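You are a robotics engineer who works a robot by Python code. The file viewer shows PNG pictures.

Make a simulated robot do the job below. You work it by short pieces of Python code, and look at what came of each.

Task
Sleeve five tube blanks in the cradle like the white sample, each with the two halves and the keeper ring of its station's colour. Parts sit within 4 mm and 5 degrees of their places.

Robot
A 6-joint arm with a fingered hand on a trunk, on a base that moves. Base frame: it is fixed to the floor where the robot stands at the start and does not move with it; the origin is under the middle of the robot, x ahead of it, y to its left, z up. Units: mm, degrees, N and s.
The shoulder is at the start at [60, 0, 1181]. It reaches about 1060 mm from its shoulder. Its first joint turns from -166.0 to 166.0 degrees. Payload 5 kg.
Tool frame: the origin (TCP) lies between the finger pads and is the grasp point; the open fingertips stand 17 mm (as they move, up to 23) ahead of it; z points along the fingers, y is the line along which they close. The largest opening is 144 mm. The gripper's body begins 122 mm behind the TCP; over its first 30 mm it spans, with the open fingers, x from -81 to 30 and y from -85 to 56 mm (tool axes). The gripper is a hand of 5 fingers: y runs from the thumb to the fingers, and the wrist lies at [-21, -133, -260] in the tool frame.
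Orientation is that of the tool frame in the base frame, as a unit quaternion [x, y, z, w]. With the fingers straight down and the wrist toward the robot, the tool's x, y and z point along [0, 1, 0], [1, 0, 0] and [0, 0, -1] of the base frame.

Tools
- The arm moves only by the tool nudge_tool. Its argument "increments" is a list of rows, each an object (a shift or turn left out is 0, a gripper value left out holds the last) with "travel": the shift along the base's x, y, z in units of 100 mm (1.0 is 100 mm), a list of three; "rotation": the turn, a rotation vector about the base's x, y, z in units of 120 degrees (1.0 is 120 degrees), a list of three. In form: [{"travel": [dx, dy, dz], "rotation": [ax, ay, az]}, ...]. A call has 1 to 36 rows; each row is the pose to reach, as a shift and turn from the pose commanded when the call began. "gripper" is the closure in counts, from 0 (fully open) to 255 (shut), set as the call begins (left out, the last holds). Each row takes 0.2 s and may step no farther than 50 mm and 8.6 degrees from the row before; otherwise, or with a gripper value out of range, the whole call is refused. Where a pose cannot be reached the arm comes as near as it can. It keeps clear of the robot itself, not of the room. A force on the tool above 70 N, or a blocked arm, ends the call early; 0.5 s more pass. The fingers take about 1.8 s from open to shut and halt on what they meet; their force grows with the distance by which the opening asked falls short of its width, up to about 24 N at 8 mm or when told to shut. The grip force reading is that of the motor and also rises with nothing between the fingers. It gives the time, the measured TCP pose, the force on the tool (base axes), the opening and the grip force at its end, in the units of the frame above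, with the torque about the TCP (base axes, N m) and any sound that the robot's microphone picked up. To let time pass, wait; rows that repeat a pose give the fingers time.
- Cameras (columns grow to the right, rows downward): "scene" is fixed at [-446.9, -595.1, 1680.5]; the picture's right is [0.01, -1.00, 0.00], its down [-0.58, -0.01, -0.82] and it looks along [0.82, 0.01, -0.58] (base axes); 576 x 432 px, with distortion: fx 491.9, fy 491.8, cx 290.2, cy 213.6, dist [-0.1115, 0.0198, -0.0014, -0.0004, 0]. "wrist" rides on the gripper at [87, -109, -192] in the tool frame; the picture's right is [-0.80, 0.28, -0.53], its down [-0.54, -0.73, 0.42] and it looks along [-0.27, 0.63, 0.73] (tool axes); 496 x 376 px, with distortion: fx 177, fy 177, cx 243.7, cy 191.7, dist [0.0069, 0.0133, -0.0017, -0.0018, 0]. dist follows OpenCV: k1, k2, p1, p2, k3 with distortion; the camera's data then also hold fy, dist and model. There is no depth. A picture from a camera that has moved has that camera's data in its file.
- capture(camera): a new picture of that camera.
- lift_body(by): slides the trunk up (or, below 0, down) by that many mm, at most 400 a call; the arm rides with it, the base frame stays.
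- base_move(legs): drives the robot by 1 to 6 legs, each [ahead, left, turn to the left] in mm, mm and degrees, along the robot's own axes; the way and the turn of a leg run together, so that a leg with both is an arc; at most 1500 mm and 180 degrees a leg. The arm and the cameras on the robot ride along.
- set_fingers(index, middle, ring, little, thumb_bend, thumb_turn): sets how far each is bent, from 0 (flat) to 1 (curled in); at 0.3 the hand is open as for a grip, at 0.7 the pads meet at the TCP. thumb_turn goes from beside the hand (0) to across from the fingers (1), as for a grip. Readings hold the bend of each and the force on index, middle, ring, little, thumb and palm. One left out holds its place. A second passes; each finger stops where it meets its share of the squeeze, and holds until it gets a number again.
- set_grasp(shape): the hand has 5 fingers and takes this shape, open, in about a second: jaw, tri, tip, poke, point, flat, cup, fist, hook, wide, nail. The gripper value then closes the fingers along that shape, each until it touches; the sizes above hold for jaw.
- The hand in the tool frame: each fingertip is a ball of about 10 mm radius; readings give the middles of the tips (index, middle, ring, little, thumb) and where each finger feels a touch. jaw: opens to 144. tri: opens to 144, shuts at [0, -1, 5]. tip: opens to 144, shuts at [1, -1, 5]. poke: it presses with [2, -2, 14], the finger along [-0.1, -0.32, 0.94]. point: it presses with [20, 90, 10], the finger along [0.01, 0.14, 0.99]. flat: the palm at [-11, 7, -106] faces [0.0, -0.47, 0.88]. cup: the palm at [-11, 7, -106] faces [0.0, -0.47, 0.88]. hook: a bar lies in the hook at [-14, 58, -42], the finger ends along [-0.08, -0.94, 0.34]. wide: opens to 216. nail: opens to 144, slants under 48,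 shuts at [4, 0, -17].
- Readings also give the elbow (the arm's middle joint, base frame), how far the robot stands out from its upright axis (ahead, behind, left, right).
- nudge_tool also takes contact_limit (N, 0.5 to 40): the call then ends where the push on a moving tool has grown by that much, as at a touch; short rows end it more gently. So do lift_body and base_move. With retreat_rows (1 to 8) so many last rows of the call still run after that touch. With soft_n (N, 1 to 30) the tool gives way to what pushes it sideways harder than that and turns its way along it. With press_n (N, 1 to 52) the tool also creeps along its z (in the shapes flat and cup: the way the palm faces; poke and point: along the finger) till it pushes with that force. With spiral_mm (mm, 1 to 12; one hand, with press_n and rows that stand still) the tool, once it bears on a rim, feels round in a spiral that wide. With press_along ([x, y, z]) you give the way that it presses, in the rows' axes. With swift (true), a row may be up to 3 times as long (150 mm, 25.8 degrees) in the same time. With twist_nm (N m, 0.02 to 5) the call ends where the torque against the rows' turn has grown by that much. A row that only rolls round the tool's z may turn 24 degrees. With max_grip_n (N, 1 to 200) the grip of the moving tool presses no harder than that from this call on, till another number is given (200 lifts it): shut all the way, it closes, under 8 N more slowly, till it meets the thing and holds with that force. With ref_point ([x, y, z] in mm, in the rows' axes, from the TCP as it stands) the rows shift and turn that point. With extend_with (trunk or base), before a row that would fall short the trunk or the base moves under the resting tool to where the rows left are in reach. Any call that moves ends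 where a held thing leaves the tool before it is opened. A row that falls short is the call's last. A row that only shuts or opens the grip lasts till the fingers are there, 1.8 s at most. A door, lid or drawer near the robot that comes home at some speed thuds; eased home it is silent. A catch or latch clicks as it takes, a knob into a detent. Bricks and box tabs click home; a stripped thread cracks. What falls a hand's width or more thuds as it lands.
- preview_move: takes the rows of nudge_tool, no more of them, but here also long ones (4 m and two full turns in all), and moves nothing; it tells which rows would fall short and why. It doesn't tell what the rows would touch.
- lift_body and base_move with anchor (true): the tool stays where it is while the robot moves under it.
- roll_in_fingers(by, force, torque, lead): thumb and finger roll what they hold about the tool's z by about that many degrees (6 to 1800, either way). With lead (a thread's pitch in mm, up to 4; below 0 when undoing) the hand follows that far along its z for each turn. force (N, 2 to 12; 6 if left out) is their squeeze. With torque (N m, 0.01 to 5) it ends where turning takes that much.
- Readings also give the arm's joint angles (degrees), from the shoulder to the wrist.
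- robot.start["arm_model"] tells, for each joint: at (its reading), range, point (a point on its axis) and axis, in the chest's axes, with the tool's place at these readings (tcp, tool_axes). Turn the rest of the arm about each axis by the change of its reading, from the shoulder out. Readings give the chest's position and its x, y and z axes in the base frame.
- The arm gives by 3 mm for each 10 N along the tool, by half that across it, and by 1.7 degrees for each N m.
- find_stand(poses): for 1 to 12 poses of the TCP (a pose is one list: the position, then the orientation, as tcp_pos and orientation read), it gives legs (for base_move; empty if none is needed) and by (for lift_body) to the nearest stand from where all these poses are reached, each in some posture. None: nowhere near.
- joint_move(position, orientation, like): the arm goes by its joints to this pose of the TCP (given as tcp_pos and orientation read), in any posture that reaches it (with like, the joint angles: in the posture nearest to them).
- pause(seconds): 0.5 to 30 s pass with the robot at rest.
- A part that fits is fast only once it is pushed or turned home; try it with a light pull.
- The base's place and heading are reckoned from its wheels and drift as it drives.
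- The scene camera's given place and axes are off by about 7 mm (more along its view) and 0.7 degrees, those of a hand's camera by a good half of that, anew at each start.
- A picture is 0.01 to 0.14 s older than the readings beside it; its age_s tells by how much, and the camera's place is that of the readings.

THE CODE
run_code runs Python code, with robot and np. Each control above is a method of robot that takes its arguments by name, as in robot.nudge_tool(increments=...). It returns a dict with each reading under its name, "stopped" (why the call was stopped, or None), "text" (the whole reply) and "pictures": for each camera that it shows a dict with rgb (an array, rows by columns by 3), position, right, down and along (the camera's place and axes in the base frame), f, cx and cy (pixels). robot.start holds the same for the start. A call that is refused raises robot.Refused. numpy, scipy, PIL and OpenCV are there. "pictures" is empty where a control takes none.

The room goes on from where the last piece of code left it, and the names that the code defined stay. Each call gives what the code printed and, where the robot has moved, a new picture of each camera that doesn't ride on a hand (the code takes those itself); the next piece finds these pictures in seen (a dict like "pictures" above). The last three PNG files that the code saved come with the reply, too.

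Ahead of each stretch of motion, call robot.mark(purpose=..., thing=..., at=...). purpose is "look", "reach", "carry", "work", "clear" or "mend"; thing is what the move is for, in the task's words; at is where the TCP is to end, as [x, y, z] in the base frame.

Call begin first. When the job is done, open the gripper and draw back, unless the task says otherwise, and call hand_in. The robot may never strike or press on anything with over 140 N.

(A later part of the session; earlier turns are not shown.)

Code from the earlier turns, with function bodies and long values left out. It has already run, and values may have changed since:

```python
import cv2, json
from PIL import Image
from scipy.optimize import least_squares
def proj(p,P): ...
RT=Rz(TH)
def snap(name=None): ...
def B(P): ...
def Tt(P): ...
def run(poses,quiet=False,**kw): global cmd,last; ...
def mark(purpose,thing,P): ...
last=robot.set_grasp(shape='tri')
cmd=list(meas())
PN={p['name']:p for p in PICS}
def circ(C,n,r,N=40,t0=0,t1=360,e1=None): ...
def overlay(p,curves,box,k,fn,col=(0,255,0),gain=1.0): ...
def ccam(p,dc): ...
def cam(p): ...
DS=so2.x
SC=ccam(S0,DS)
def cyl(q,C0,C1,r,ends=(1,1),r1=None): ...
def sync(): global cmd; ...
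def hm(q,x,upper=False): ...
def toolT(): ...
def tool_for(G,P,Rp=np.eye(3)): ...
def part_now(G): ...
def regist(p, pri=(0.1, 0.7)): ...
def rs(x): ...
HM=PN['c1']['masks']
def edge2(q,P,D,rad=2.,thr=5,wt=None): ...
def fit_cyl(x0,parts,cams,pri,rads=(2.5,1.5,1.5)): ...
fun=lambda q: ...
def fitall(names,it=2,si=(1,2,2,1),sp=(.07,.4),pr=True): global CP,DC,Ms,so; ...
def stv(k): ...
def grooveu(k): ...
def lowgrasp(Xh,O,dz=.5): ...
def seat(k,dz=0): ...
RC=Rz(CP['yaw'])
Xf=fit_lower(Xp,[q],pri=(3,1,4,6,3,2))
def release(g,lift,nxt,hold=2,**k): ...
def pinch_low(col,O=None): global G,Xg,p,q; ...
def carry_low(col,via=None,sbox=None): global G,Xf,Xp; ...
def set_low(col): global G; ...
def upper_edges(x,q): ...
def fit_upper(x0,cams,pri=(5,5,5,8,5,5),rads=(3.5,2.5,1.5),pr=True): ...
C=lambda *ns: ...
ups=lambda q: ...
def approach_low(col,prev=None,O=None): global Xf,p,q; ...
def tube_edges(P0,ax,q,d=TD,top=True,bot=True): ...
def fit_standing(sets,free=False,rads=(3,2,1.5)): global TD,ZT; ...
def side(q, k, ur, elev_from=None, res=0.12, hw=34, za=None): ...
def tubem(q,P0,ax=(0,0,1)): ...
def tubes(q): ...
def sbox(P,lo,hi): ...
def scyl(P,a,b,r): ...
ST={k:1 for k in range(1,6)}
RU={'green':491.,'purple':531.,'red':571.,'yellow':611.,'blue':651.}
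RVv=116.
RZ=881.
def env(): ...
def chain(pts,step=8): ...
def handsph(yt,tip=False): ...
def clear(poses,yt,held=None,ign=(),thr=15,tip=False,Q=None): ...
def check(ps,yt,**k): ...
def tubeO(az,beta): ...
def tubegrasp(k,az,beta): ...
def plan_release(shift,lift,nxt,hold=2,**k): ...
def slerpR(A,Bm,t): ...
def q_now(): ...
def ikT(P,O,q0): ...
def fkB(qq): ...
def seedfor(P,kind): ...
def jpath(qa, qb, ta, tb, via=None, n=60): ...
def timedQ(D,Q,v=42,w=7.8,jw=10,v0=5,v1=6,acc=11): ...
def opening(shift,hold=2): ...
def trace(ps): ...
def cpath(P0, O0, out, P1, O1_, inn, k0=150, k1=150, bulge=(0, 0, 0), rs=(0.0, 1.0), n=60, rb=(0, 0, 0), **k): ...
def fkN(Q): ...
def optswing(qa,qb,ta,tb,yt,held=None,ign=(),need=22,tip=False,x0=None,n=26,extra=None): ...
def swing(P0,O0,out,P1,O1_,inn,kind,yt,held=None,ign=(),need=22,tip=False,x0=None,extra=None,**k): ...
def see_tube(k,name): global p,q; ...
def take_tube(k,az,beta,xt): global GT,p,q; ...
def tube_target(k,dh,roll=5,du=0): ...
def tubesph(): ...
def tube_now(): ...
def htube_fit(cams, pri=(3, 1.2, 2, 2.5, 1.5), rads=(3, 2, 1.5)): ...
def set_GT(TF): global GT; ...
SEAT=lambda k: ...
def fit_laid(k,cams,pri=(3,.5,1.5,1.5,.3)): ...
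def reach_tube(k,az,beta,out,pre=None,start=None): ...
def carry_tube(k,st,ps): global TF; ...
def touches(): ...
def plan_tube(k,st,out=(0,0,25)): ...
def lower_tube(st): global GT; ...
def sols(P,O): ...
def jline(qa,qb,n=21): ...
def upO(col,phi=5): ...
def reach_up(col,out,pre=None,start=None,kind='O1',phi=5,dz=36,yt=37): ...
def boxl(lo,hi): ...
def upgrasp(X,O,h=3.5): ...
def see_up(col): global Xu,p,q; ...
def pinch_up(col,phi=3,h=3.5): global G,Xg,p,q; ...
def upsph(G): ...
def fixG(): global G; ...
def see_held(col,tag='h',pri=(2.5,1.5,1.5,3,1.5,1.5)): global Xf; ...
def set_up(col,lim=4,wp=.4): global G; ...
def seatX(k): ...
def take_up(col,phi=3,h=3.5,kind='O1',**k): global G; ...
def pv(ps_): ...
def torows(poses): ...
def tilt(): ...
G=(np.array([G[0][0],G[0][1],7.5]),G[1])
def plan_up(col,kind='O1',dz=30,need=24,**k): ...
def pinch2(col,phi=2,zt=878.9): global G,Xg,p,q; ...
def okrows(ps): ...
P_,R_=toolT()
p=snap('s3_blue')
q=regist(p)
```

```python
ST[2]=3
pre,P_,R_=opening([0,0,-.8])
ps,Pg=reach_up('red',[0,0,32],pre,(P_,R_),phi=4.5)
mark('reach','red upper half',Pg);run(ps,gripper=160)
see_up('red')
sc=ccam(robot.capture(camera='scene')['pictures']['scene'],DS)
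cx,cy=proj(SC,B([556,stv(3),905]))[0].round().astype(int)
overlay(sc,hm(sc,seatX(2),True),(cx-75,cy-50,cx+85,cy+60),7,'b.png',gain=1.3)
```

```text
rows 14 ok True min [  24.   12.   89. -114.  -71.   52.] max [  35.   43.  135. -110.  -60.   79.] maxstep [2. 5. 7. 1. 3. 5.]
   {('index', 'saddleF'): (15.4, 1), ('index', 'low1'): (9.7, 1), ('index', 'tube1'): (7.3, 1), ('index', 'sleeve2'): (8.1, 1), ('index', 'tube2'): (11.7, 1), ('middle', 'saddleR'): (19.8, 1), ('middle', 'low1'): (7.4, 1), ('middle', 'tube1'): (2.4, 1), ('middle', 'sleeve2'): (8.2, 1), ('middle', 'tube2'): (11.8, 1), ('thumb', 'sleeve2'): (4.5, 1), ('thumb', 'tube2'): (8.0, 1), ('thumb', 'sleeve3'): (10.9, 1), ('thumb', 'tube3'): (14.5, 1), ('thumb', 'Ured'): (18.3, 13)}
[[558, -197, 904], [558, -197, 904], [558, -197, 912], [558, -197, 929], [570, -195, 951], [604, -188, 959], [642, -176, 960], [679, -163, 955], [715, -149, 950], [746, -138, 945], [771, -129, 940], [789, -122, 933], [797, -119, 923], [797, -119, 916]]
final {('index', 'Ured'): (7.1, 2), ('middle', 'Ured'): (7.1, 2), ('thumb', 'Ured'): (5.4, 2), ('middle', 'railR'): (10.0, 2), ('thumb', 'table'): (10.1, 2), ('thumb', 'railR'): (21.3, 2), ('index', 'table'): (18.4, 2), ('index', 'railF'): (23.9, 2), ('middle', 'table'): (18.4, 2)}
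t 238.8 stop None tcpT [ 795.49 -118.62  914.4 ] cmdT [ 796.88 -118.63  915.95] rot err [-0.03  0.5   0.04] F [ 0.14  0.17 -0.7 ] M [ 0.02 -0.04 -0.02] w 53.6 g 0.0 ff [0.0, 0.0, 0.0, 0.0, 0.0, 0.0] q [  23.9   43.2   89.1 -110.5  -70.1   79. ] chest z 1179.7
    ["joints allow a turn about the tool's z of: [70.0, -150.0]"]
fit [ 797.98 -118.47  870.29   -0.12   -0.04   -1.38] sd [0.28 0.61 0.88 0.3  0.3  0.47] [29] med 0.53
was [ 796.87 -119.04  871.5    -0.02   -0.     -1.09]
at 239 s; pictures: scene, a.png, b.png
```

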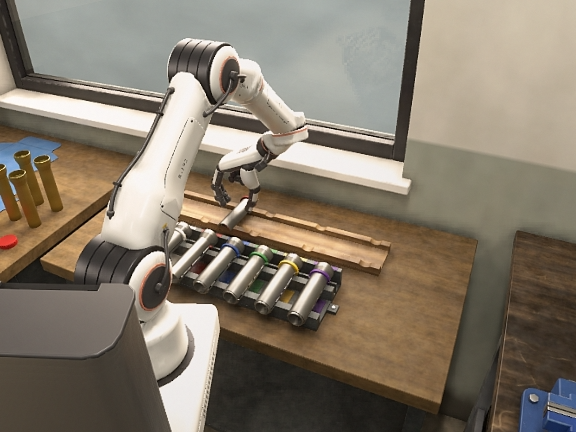

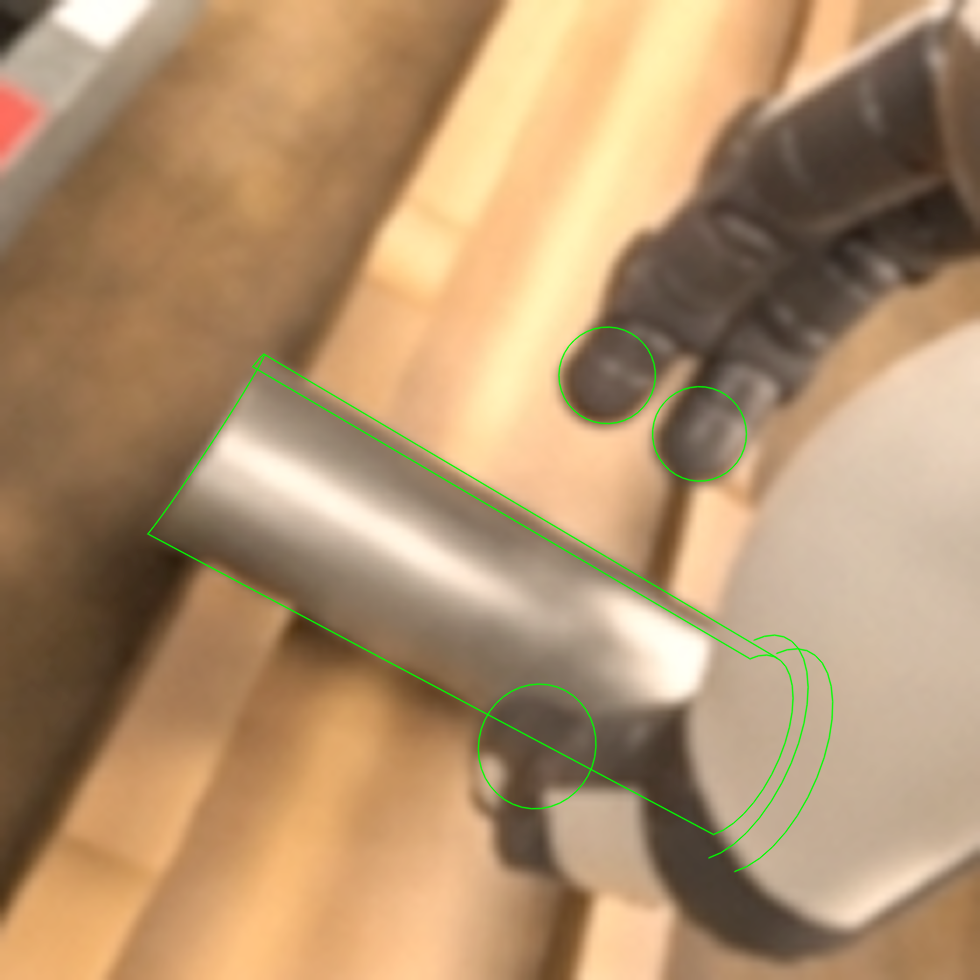

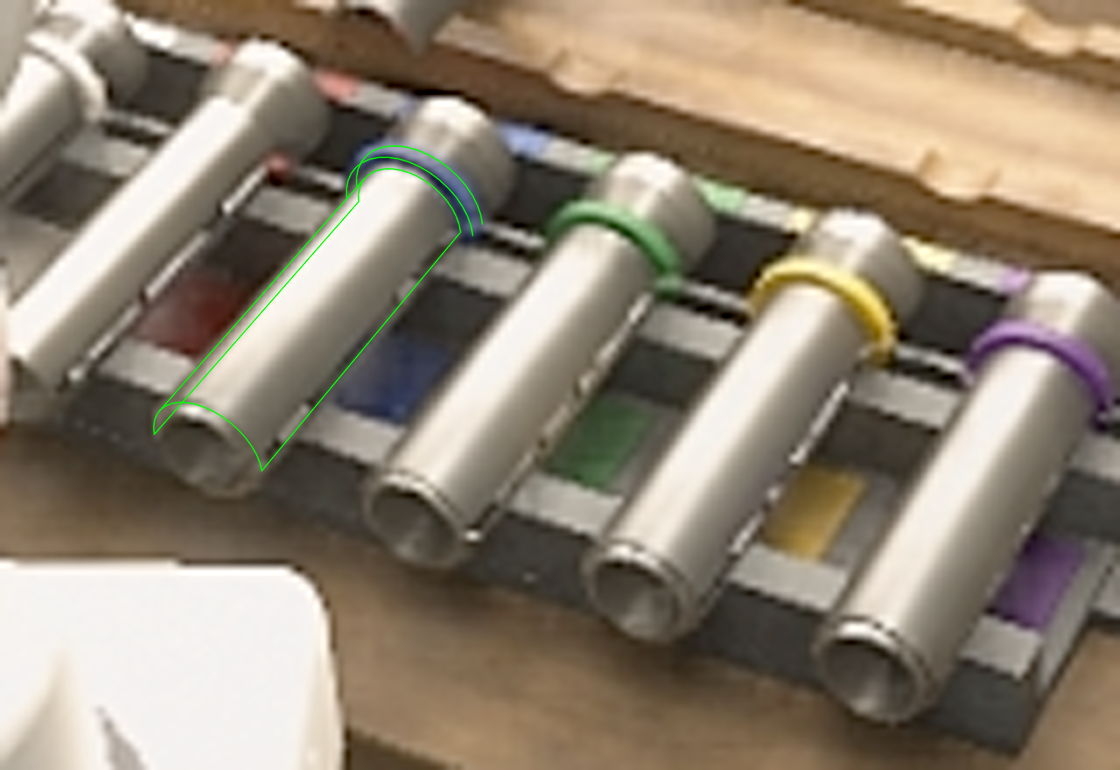

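```python
if pinch2('red',4.5,879.8) and abs(tilt())<1.4:
    ps=plan_up('red','O1',need=26)
    mark('carry','red upper half',tool_for(G,seat(1),RC)[0]);run(ps,max_grip_n=10)
    if not last['stopped']: print(tilt());see_held('red')
```

```text
t 240.6 stop None tcpT [ 797.86 -118.04  880.3 ] cmdT [ 797.99 -118.06  879.03] rot err [ 0.42  0.02 -0.17] F [-0.45  0.03  0.  ] M [-0.01 -0.    0.03] w 53.6 g 0.1 ff [0.0, 0.0, 0.0, 0.1, 0.0, 0.1] q [  23.9   47.    88.4 -109.3  -67.3   74.9] chest z 1179.6
    ["joints allow a turn about the tool's z of: [70.0, -140.0]"]
t 242.1 stop None tcpT [ 797.96 -117.77  879.5 ] cmdT [ 797.99 -118.06  879.03] rot err [ 0.42  0.02 -0.17] F [0.42 0.29 0.9 ] M [ 0.05 -0.03 -0.02] w 35.3 g 6.0 ff [2.8, 3.0, 0.0, 0.1, 5.4, 0.0] q [  23.9   46.9   88.5 -109.2  -67.3   74.8] chest z 1179.7
    ['mean force: [-0.01, 0.37, 0.29]', 'touch: [[11.5, 19.0, 6.3], [-11.6, 20.4, 6.8], -, -, [-0.1, -22.2, 4.5]]', "joints allow a turn about the tool's z of: [70.0, -140.0]"]
[[11.7, 27.9, 5.5], [-12.0, 28.2, 6.5], [-34.9, -10.4, -84.7], [-50.4, -10.1, -94.2], [0.5, -31.3, 4.4]]
touch-tip dz [0.8 0.3 0.1]
tilt 0.32499999999999973
fit [ 797.42 -118.93  869.65   -0.15   -0.06   -1.56] sd [0.26 0.59 0.85 0.3  0.29 0.51] [24] med 0.35
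G [ 0.51 -2.01  9.71]
touch-tip dz [0.8 0.3 0.1]
rows 14 ok True min [  24.   11.   89. -110.  -70.   57.] max [  26.   47.  136. -104.  -59.   78.] maxstep [1. 7. 8. 1. 2. 3.]
   {('index', 'table'): (18.3, 0), ('middle', 'table'): (18.3, 0), ('middle', 'railR'): (8.9, 0), ('thumb', 'table'): (10.7, 0), ('held', 'railF'): (-2.5, 0), ('held', 'railR'): (-2.4, 0), ('thumb', 'tube1'): (11.7, 13), ('held', 'tube1'): (8.5, 13), ('index', 'tube1'): (18.7, 13), ('middle', 'tube1'): (18.6, 13), ('thumb', 'low1'): (17.6, 13)}
[[798, -118, 880], [798, -118, 884], [798, -118, 891], [797, -118, 908], [776, -117, 926], [745, -120, 944], [710, -126, 962], [674, -132, 974], [635, -133, 978], [602, -129, 972], [578, -124, 962], [562, -119, 950], [557, -117, 938], [557, -117, 931]]
t 245.4 stop None tcpT [ 556.41 -117.39  931.4 ] cmdT [ 556.94 -117.38  931.12] rot err [-0.17 -0.02  0.21] F [ 0.66 -1.02 -1.8 ] M [-0.02  0.01  0.  ] w 35.0 g 10.0 ff [4.5, 5.2, 0.0, 0.1, 10.0, 0.1] q [  24.    14.   135.8 -103.9  -58.7   56.4] chest z 1180.8
    ['touch: [[12.9, 19.3, 7.4], [-12.7, 19.3, 6.4], -, -, [0.3, -21.7, 3.8]]', "joints allow a turn about the tool's z of: [20.0, -140.0]"]
touch-tip dz [ 1.8  0.7 -0.6]
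0.32499999999999996
regist h_red 74 [ 0.03 -0.15 -0.02 -0.38 -0.16 -0.5 ] shiftT [-0.53 -0.32  0.2 ]
by hand [ 555.9  -118.46  923.78   -0.17   -0.02    0.08]
fit [ 554.81 -119.05  922.64    0.14   -0.71   -0.04] sd [0.35 0.58 0.69 1.6  0.63 0.47] [23, 25] med 0.44
seat [ 556.41 -118.43  893.5 ]
at 245 s; pictures: scene, a.png, b.png
```

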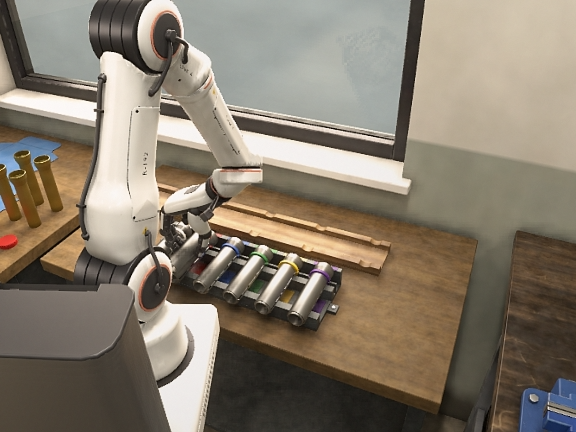

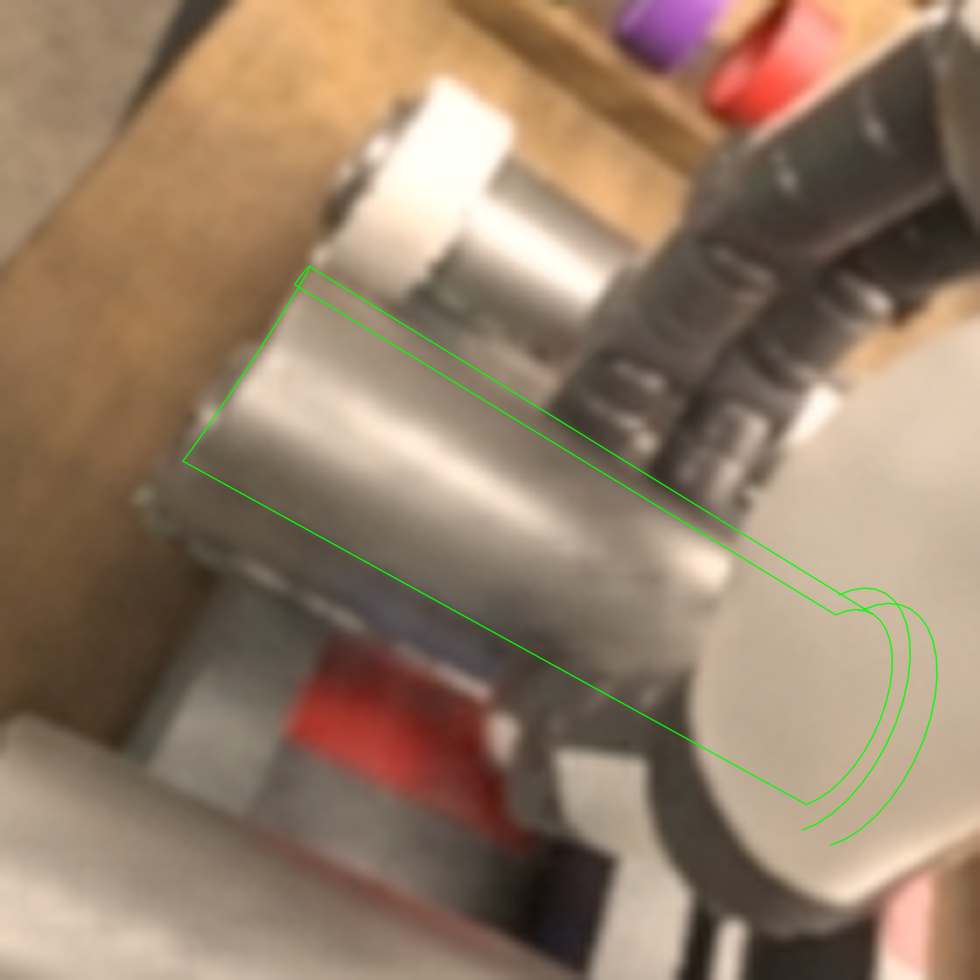

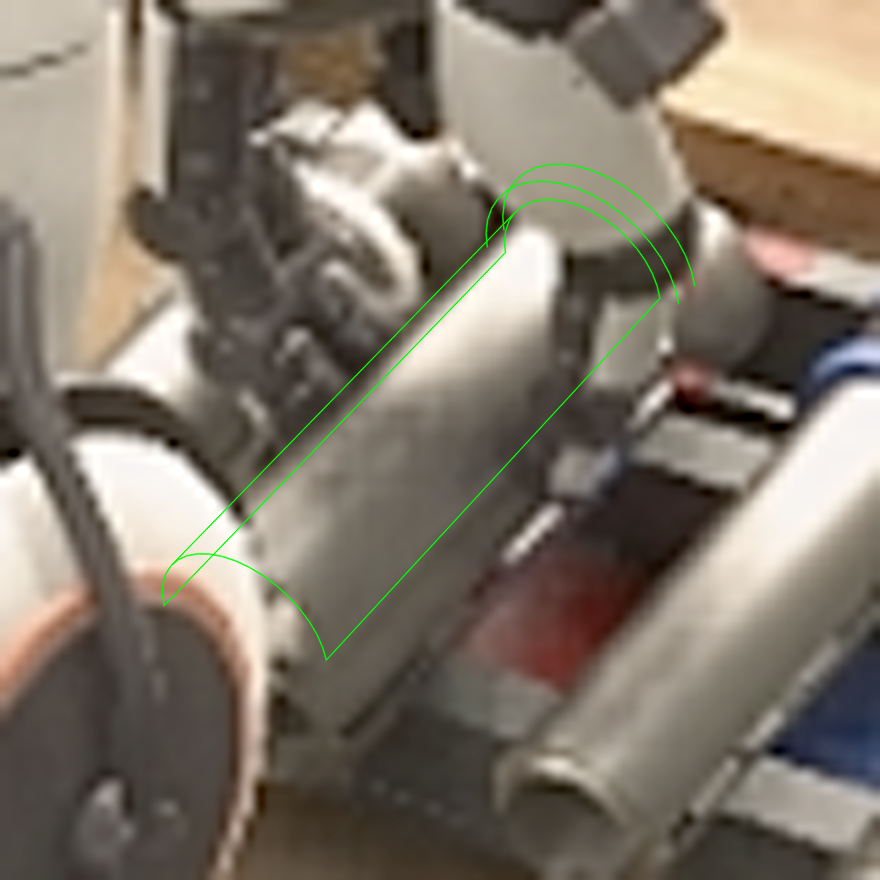

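```python
Xf[0]=555.0;Xf[1]=-118.8;Xf[2]=.5*(Xf[2]+part_now(G)[2])
set_up('red')
Image.fromarray((np.clip(np.concatenate([side(q,0,(465,530),res=.16),side(q,1,(465,530),res=.16),side(q,2,(465,530),res=.16)],1)*1.25,0,255)).astype(np.uint8)).save('b.png')
```

```text
t 247.4 stop stopped in row 5: the force on the tool changed by as much as was asked; the commanded pose now lies on the row's line, as far along as the tool got tcpT [ 557.47 -116.06  903.9 ] cmdT [ 557.47 -116.06  903.9 ] rot err [0. 0. 0.] F [ 0.41  0.83 -2.5 ] M [-0.01  0.02  0.04] w 34.5 g 9.6 ff [4.2, 5.1, 0.0, 0.0, 8.4, 0.0] q [  24.    18.4  135.6 -101.3  -56.2   51. ] chest z 1180.7
    ['touch: [[12.5, 19.2, 6.9], [-13.4, 19.5, 5.7], -, -, [-0.6, -21.6, 4.0]]', "joints allow a turn about the tool's z of: [30.0, -140.0]", "stopped in row 5: the force on the tool changed by as much as was asked; the commanded pose now lies on the row's line, as far along as the tool got"]
part [ 556.07 -117.46  895.71   -0.05   -0.39   -0.33] seat [ 556.41 -118.43  893.5 ]
regist s_red 75 [ 0.19 -0.07 -0.    0.43 -1.08 -1.38] shiftT [-0.63 -0.09  1.69]
by hand [ 556.07 -117.46  895.71   -0.05   -0.39   -0.33]
fit [ 555.35 -117.95  893.9    -5.51    0.84   -1.41] sd [0.35 0.53 0.66 1.4  0.51 0.43] [24, 39] med 1.04
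seat [ 556.41 -118.43  893.5 ]
at 247 s; pictures: scene, a.png, b.png
```

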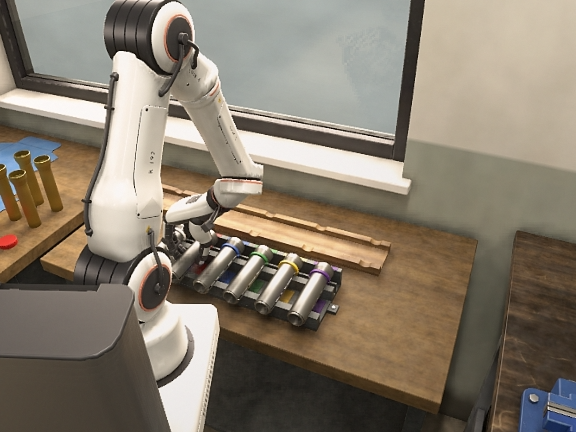

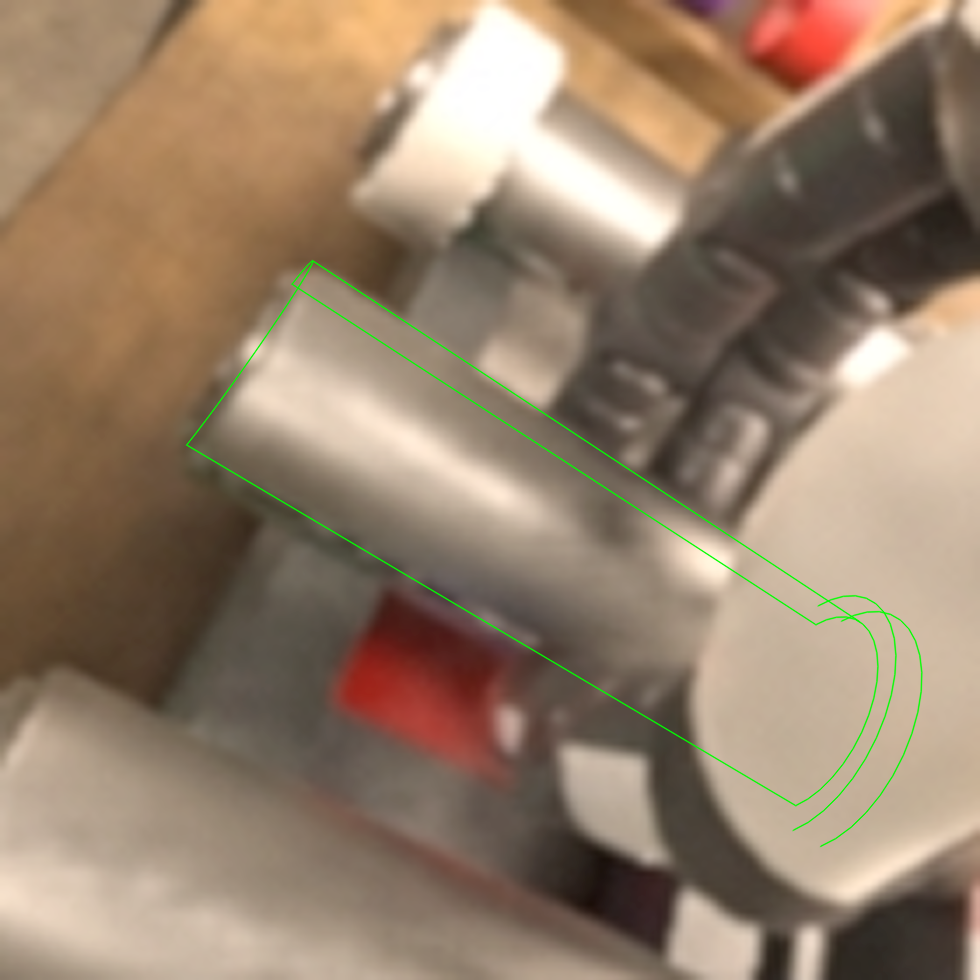

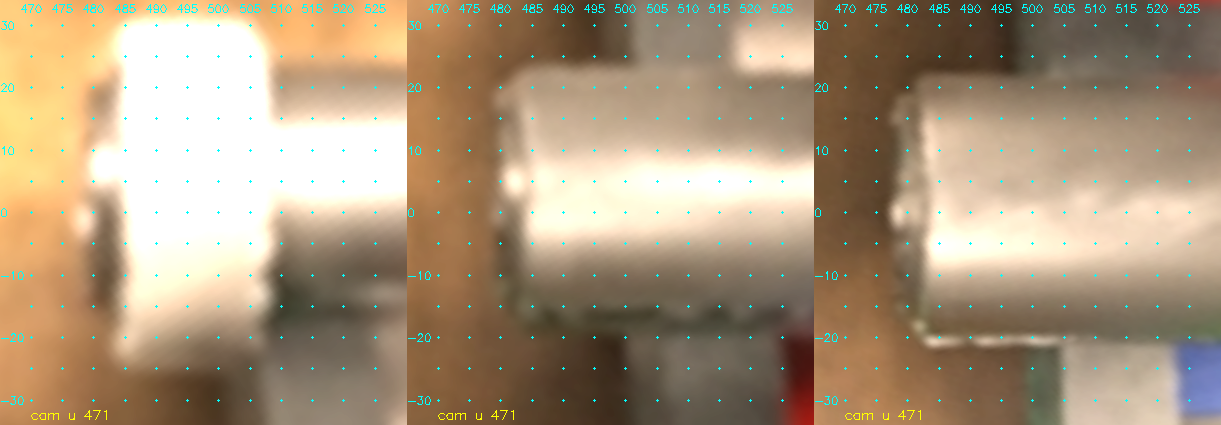

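```python
RCOL=['green','purple','red','yellow','blue']
vis=[]
for n,pp in PN.items():
    try: qq=cam(pp)
    except Exception as e: continue
    if qq['rgb'].shape[1]!=496: continue
    P=np.array([B([RU[c],RVv,RZ]) for c in RCOL]);uv=proj(qq,P);d=np.linalg.norm(P-qq['position'],axis=1);z=(P-qq['position'])@qq['along']
    ins=(uv[:,0]>15)&(uv[:,0]<480)&(uv[:,1]>15)&(uv[:,1]<360)&(z>50)
    if ins.sum()>=2: vis.append((round(d[ins].min()),n,ins.astype(int).tolist(),Tt(qq['position']).round().tolist(),uv[2].round().tolist()))
for v in sorted(vis)[:26]: print(v)
```

```text
(69, 'g_t1', [1, 1, 1, 1, 1], [426.0, 102.0, 899.0], [130.0, 300.0])
(127, 'a_t1', [1, 1, 1, 1, 1], [370.0, 99.0, 913.0], [123.0, 298.0])
(200, 'gu2_purple', [0, 0, 0, 1, 1], [701.0, 67.0, 1068.0], [-52.0, 156.0])
(202, 'u5_purple', [0, 0, 0, 1, 1], [701.0, 67.0, 1070.0], [-51.0, 159.0])
(204, 'gu_purple', [0, 0, 0, 1, 1], [701.0, 77.0, 1075.0], [-38.0, 159.0])
(204, 'u4_purple', [0, 0, 0, 1, 1], [701.0, 77.0, 1075.0], [-38.0, 159.0])
(234, 'g2', [0, 0, 1, 1, 1], [707.0, -23.0, 1060.0], [52.0, 112.0])
(234, 'u_purple', [0, 0, 0, 1, 1], [700.0, 66.0, 1104.0], [-17.0, 182.0])
(235, 'u2_purple', [0, 0, 0, 1, 1], [701.0, 52.0, 1102.0], [-15.0, 180.0])
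(237, 'u3_purple', [0, 0, 0, 1, 1], [702.0, 77.0, 1110.0], [-6.0, 175.0])
(240, 'g1', [0, 0, 1, 1, 1], [710.0, 3.0, 1085.0], [47.0, 116.0])
(259, 's4', [0, 0, 1, 1, 1], [714.0, 7.0, 1107.0], [49.0, 131.0])
(285, 'gu_yellow', [1, 1, 1, 1, 1], [709.0, -91.0, 1068.0], [108.0, 82.0])
(307, 'u_yellow', [1, 1, 1, 1, 1], [708.0, -89.0, 1102.0], [109.0, 103.0])
(308, 's3', [1, 1, 1, 1, 1], [663.0, -65.0, 1130.0], [139.0, 138.0])
(308, 's3b', [1, 1, 1, 1, 1], [664.0, -65.0, 1130.0], [138.0, 138.0])
(350, 'g_red', [1, 1, 1, 1, 1], [709.0, -175.0, 1068.0], [148.0, 78.0])
(366, 'a_red', [1, 1, 1, 1, 1], [710.0, -175.0, 1096.0], [144.0, 93.0])
(406, 'gu_red', [1, 1, 1, 1, 1], [709.0, -240.0, 1066.0], [165.0, 59.0])
(410, 'f_red', [1, 1, 1, 1, 1], [474.0, -242.0, 1079.0], [266.0, 147.0])
(415, 's_red', [1, 1, 1, 1, 1], [471.0, -242.0, 1090.0], [262.0, 151.0])
(421, 'e_red', [1, 1, 1, 1, 1], [474.0, -248.0, 1092.0], [259.0, 153.0])
(423, 'u_red', [1, 1, 1, 1, 1], [709.0, -240.0, 1101.0], [164.0, 78.0])
(429, 'h_red', [1, 1, 1, 1, 1], [470.0, -242.0, 1116.0], [256.0, 158.0])
(431, 'f_1', [1, 1, 1, 1, 1], [555.0, -245.0, 1115.0], [261.0, 151.0])
(443, 'e_t2', [1, 1, 1, 1, 1], [559.0, -247.0, 1134.0], [261.0, 158.0])
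at 247 s; pictures: none, as the robot has not moved
```

```python
def ringm(q,c,ro=27.5,ri=22,w=20,ax=(1,0,0)):
    c=np.array(c,float);ax=np.array(ax,float);a=B(c-ax*w/2);b=B(c+ax*w/2)
    near=a if np.linalg.norm(a-q['position'])<np.linalg.norm(b-q['position']) else b
    return cyl(q,a,b,ro)+[circ(near,b-a,ri)]
def ringsall(q): return sum([ringm(q,[RU[c],RVv,RZ]) for c in RCOL],[])
q1=cam(PN['g_t1']);overlay(q1,ringsall(q1),(30,190,230,376),5,'a.png',gain=1.3)
q2=cam(PN['s3']);overlay(q2,ringsall(q2),(70,90,210,200),8,'b.png',gain=1.1)
q3=cam(PN['s_red']);overlay(q3,ringsall(q3),(215,110,310,190),11,'c.png',gain=1.1)
```

```text
code18:10: RuntimeWarning: invalid value encountered in sqrt
  n=w*(r/d)+sg*t*np.sqrt(1-(r/d)**2);L.append(np.linspace(C0+r*n,C1+r1*n,12))
code14:53: RuntimeWarning: invalid value encountered in cast
  cv2.polylines(c,[(uv*16).astype(np.int32)],False,col,1,cv2.LINE_AA,4)
at 247 s; pictures: a.png, b.png, c.png
```

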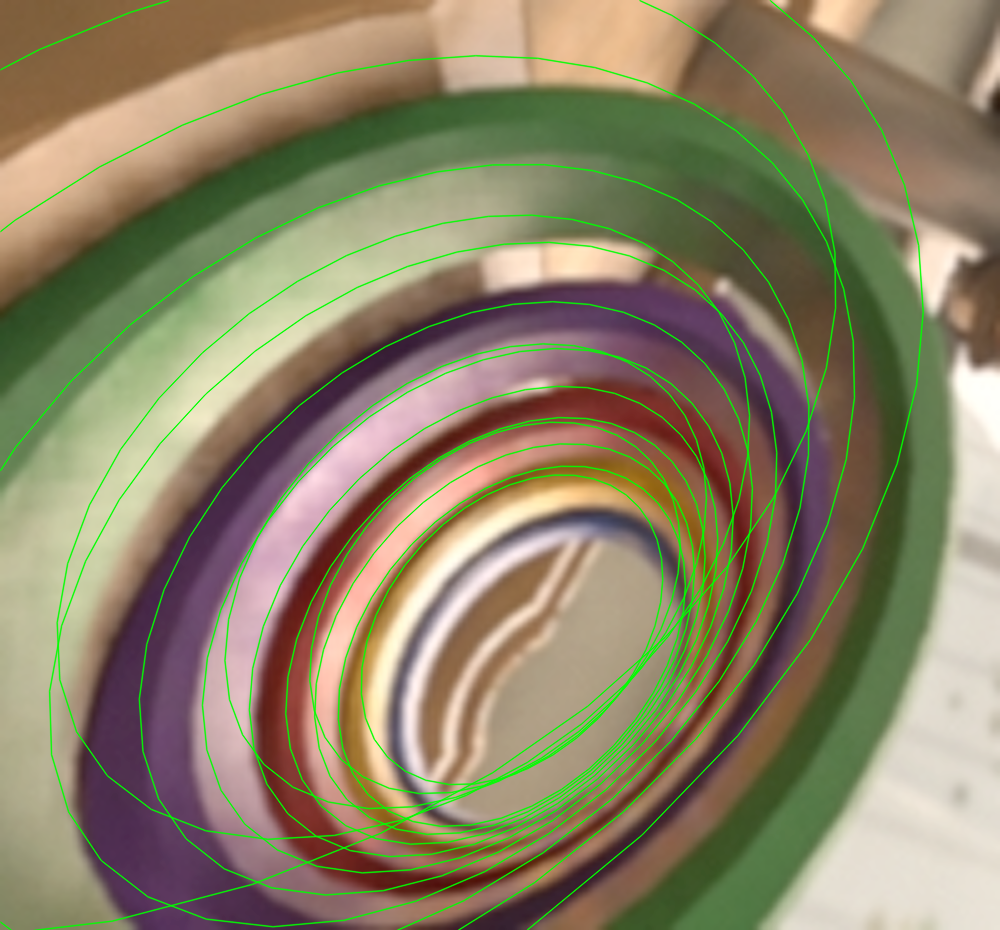

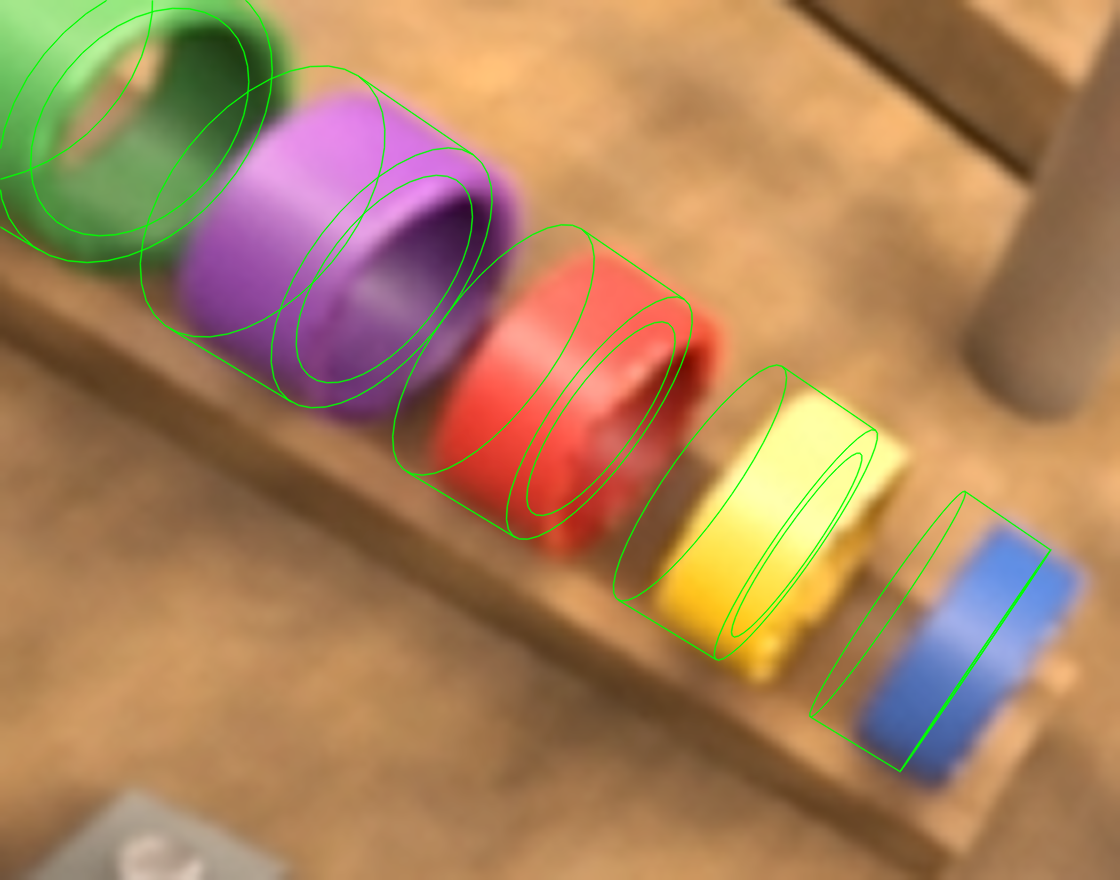

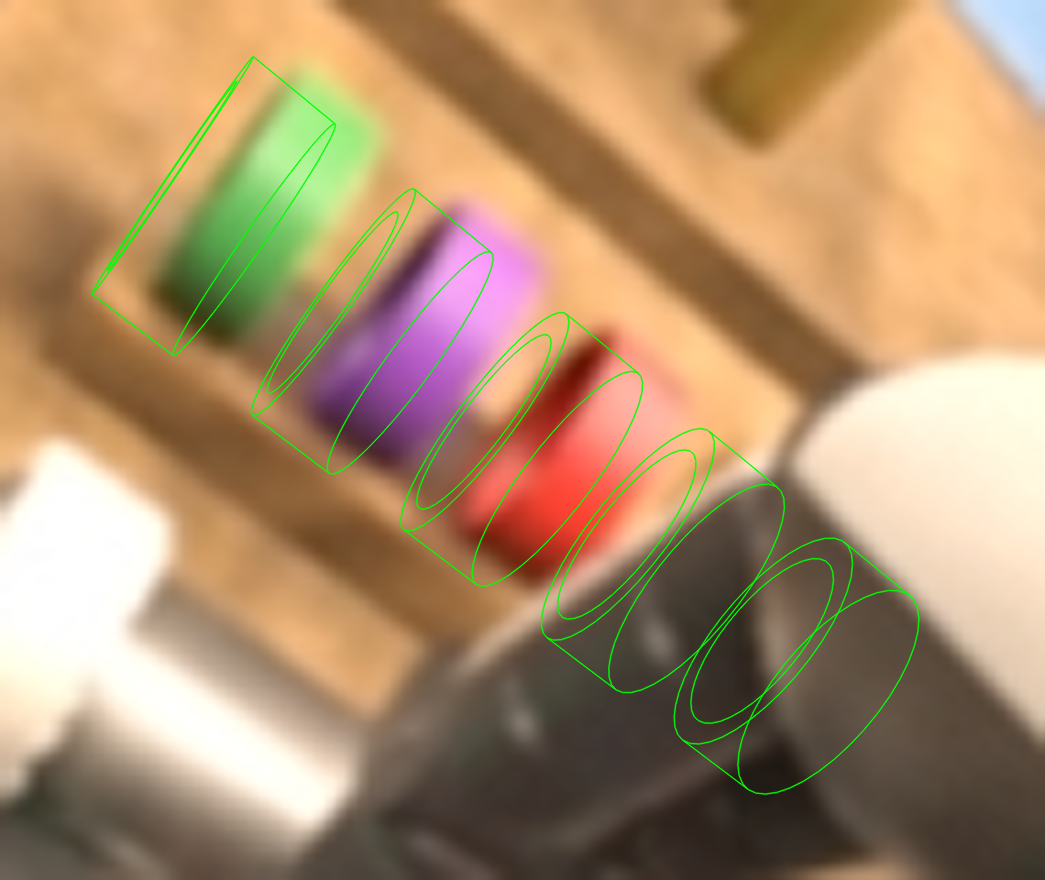

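```python
def ring_edges(c,ax,q,ro,w):
    # silhouette of a short cylinder: points and tangents in the base frame
    c=np.array(c,float);ax=np.array(ax,float)/np.linalg.norm(ax);cp=Tt(q['position'])-c;h=cp@ax;rad=cp-h*ax;d=np.linalg.norm(rad);e1=rad/d;e2=np.cross(ax,e1)
    P=[];D=[]
    def arc(a,t0,t1,n):
        for t in np.linspace(t0,t1,n): P.append(c+a*ax+ro*(np.cos(t)*e1+np.sin(t)*e2));D.append(-np.sin(t)*e1+np.cos(t)*e2)
    dt=np.arccos(min(.999,ro/d))
    for s_ in(1,-1):
        for a in np.linspace(-w*.3,w*.3,4): P.append(c+a*ax+ro*(np.cos(dt)*e1+s_*np.sin(dt)*e2));D.append(ax)
    for s_ in(1,-1):
        if s_*h>w/2: arc(s_*w/2,dt+.25,2*np.pi-dt-.25,12)
        else: arc(s_*w/2,-dt+.2,dt-.2,12)
    return np.array(P)@RT.T,np.array(D)@RT.T
def chroma(q,col):
    a=q['rgb'].astype(np.float32);return a
def fit_rings(names,x0,rads=(3,2,1.5)):
    x=np.array(x0,float);cams=[cam(PN[n]) for n in names]
    def cen(y,i): return [y[i],y[5]+y[6]*(y[i]-580)/80,y[7]]
    for rad in rads:
        O=[]
        for q in cams:
            for i in range(5):
                P,D=ring_edges(cen(x,i),[1,x[6]/80,0],q,x[8],x[9]);e,nn,ok=edge2(q,P,D,rad,thr=8);ok&=(Tt(P.T).T[:,2]>872)
                # drop points hidden by another ring
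                for j in range(5):
                    if j==i: continue
                    for s_ in np.linspace(0,.25,26):
                        X=Tt((P+(q['position']-P)*s_).T).T-cen(x,j);ok&=~((np.abs(X[:,0])<x[9]/2+1)&(np.hypot(X[:,1],X[:,2])<x[8]+1))
                O.append((q,i,e,nn,ok))
        so=least_squares(lambda y:np.concatenate([np.arcsinh(((proj(q,ring_edges(cen(y,i),[1,y[6]/80,0],q,y[8],y[9])[0])-e)*nn).sum(1)[ok]/.5) for q,i,e,nn,ok in O]+[(y-x0)/5]),x);x=so.x
    print(x,'sd',np.sqrt(np.diag(np.linalg.inv(so.jac.T@so.jac))),sum(o[4].sum() for o in O),np.median(np.abs(so.fun)));return x
for n in['gu2_purple','u5_purple','u_purple','g2','g1','s4','gu_yellow','u_yellow','s3','s_red','h_red','u_red']: PN[n].setdefault('masks',HM)
XR=fit_rings(['gu2_purple','u_purple','g2','g1','s4','gu_yellow','u_yellow','s3','s_red','h_red','u_red','a_red'],np.array([501,541,581,621,661,117,0,881,27.5,20.]))
for i,c in enumerate(RCOL): RU[c]=XR[i]
RVv=XR[5];RZ=XR[7]
def ringsall(q): return sum([ringm(q,[RU[c],XR[5]+XR[6]*(RU[c]-580)/80,RZ],XR[8],21.7,XR[9]) for c in RU],[])
overlay(q2,ringsall(q2),(70,90,210,200),8,'b.png',gain=1.1)
overlay(q3,ringsall(q3),(215,110,310,190),11,'c.png',gain=1.1)
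q1=cam(PN['a_t1']);overlay(q1,ringm(q1,[RU['green'],XR[5]-XR[6],RZ],XR[8],21.7,XR[9]),(40,220,190,370),7,'a.png',gain=1.3)
```

```text
[499.33 539.3  579.42 619.48 659.95 111.53  -0.35 887.49  26.59  18.33] sd [0.13 0.11 0.1  0.09 0.07 0.08 0.08 0.13 0.05 0.09] 857 0.7981029649974266
at 247 s; pictures: b.png, c.png, a.png
```

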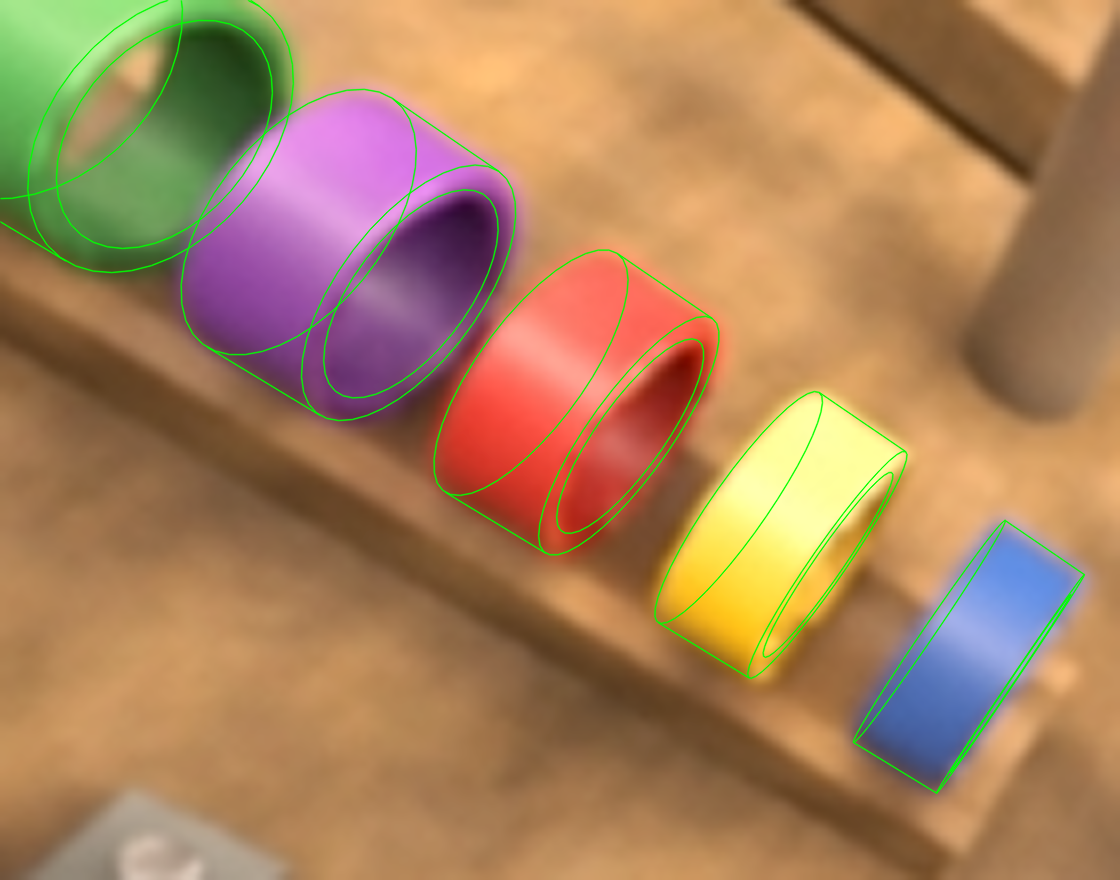

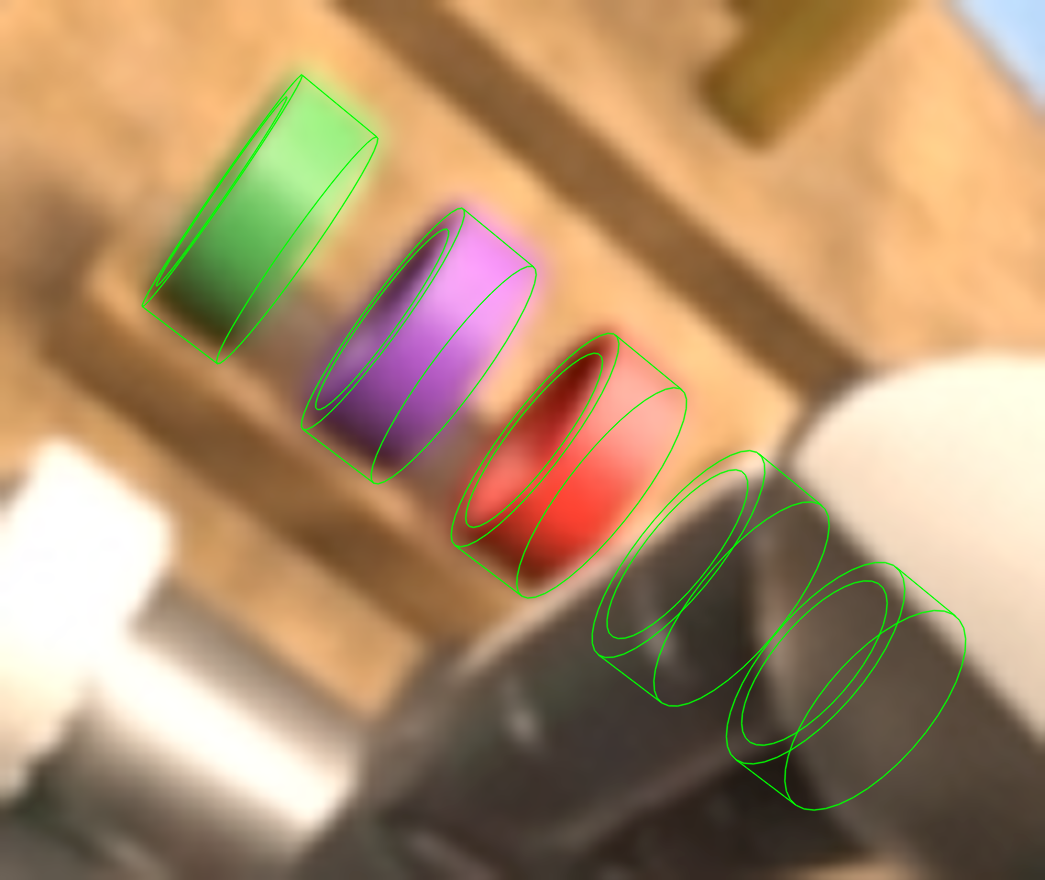

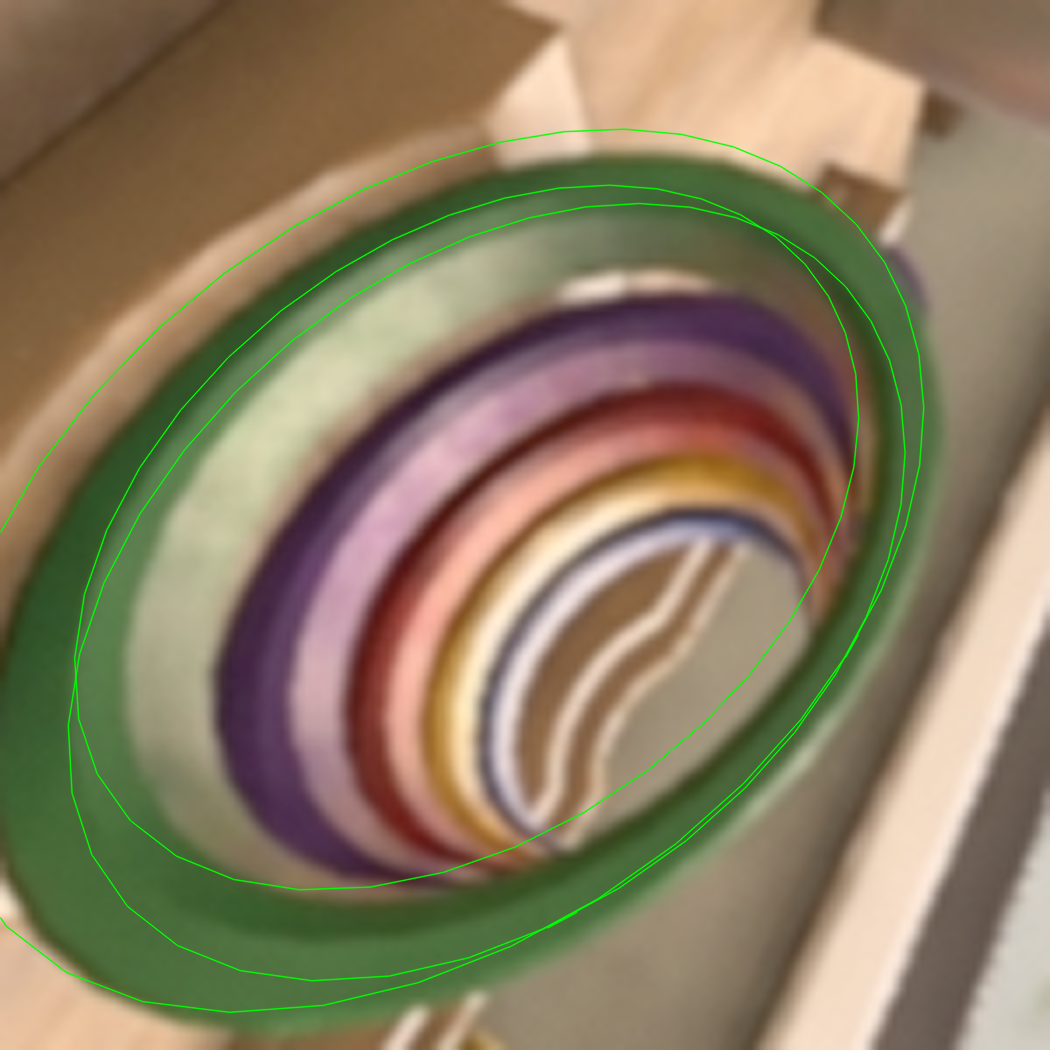

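```python
def front(q,u,v0,z0,hw=42,res=.14,step=5):
    vs=np.arange(v0+hw,v0-hw,-res);zs=np.arange(z0+hw,z0-hw,-res);Z,V=np.meshgrid(zs,vs,indexing='ij')
    P=np.c_[np.full(Z.size,u),V.ravel(),Z.ravel()]@RT.T;uv=proj(q,P).astype(np.float32)
    im=cv2.remap(q['rgb'],uv[:,0].reshape(Z.shape),uv[:,1].reshape(Z.shape),cv2.INTER_CUBIC)
    im=np.clip(im*1.25,0,255).astype(np.uint8)
    for a in range(-40,41,step):
        for b in range(-40,41,step):
            if abs(a)<hw and abs(b)<hw: cv2.circle(im,(int((hw-a)/res),int((hw-b)/res)),1,(0,255,255),-1)
    for a in range(-30,31,10): cv2.putText(im,str(a),(int((hw-a)/res)-10,12),0,.4,(0,255,255),1);cv2.putText(im,str(a),(2,int((hw-a)/res)+4),0,.4,(0,255,255),1)
    return im
Image.fromarray(np.concatenate([front(cam(PN[n]),489.8,111.9,887.5) for n in('g_t1','a_t1')],1)).save('a.png')
Image.fromarray(cv2.resize(np.clip(PN['a_t1']['rgb']*1.3,0,255).astype(np.uint8),None,fx=2.4,fy=2.4,interpolation=cv2.INTER_CUBIC)).save('b.png')
Image.fromarray(np.concatenate([front(cam(PN[n]),669.5,111.2,887.5) for n in('gu_yellow','gu2_purple')],1)).save('c.png')
```

```text
at 247 s; pictures: a.png, b.png, c.png
```

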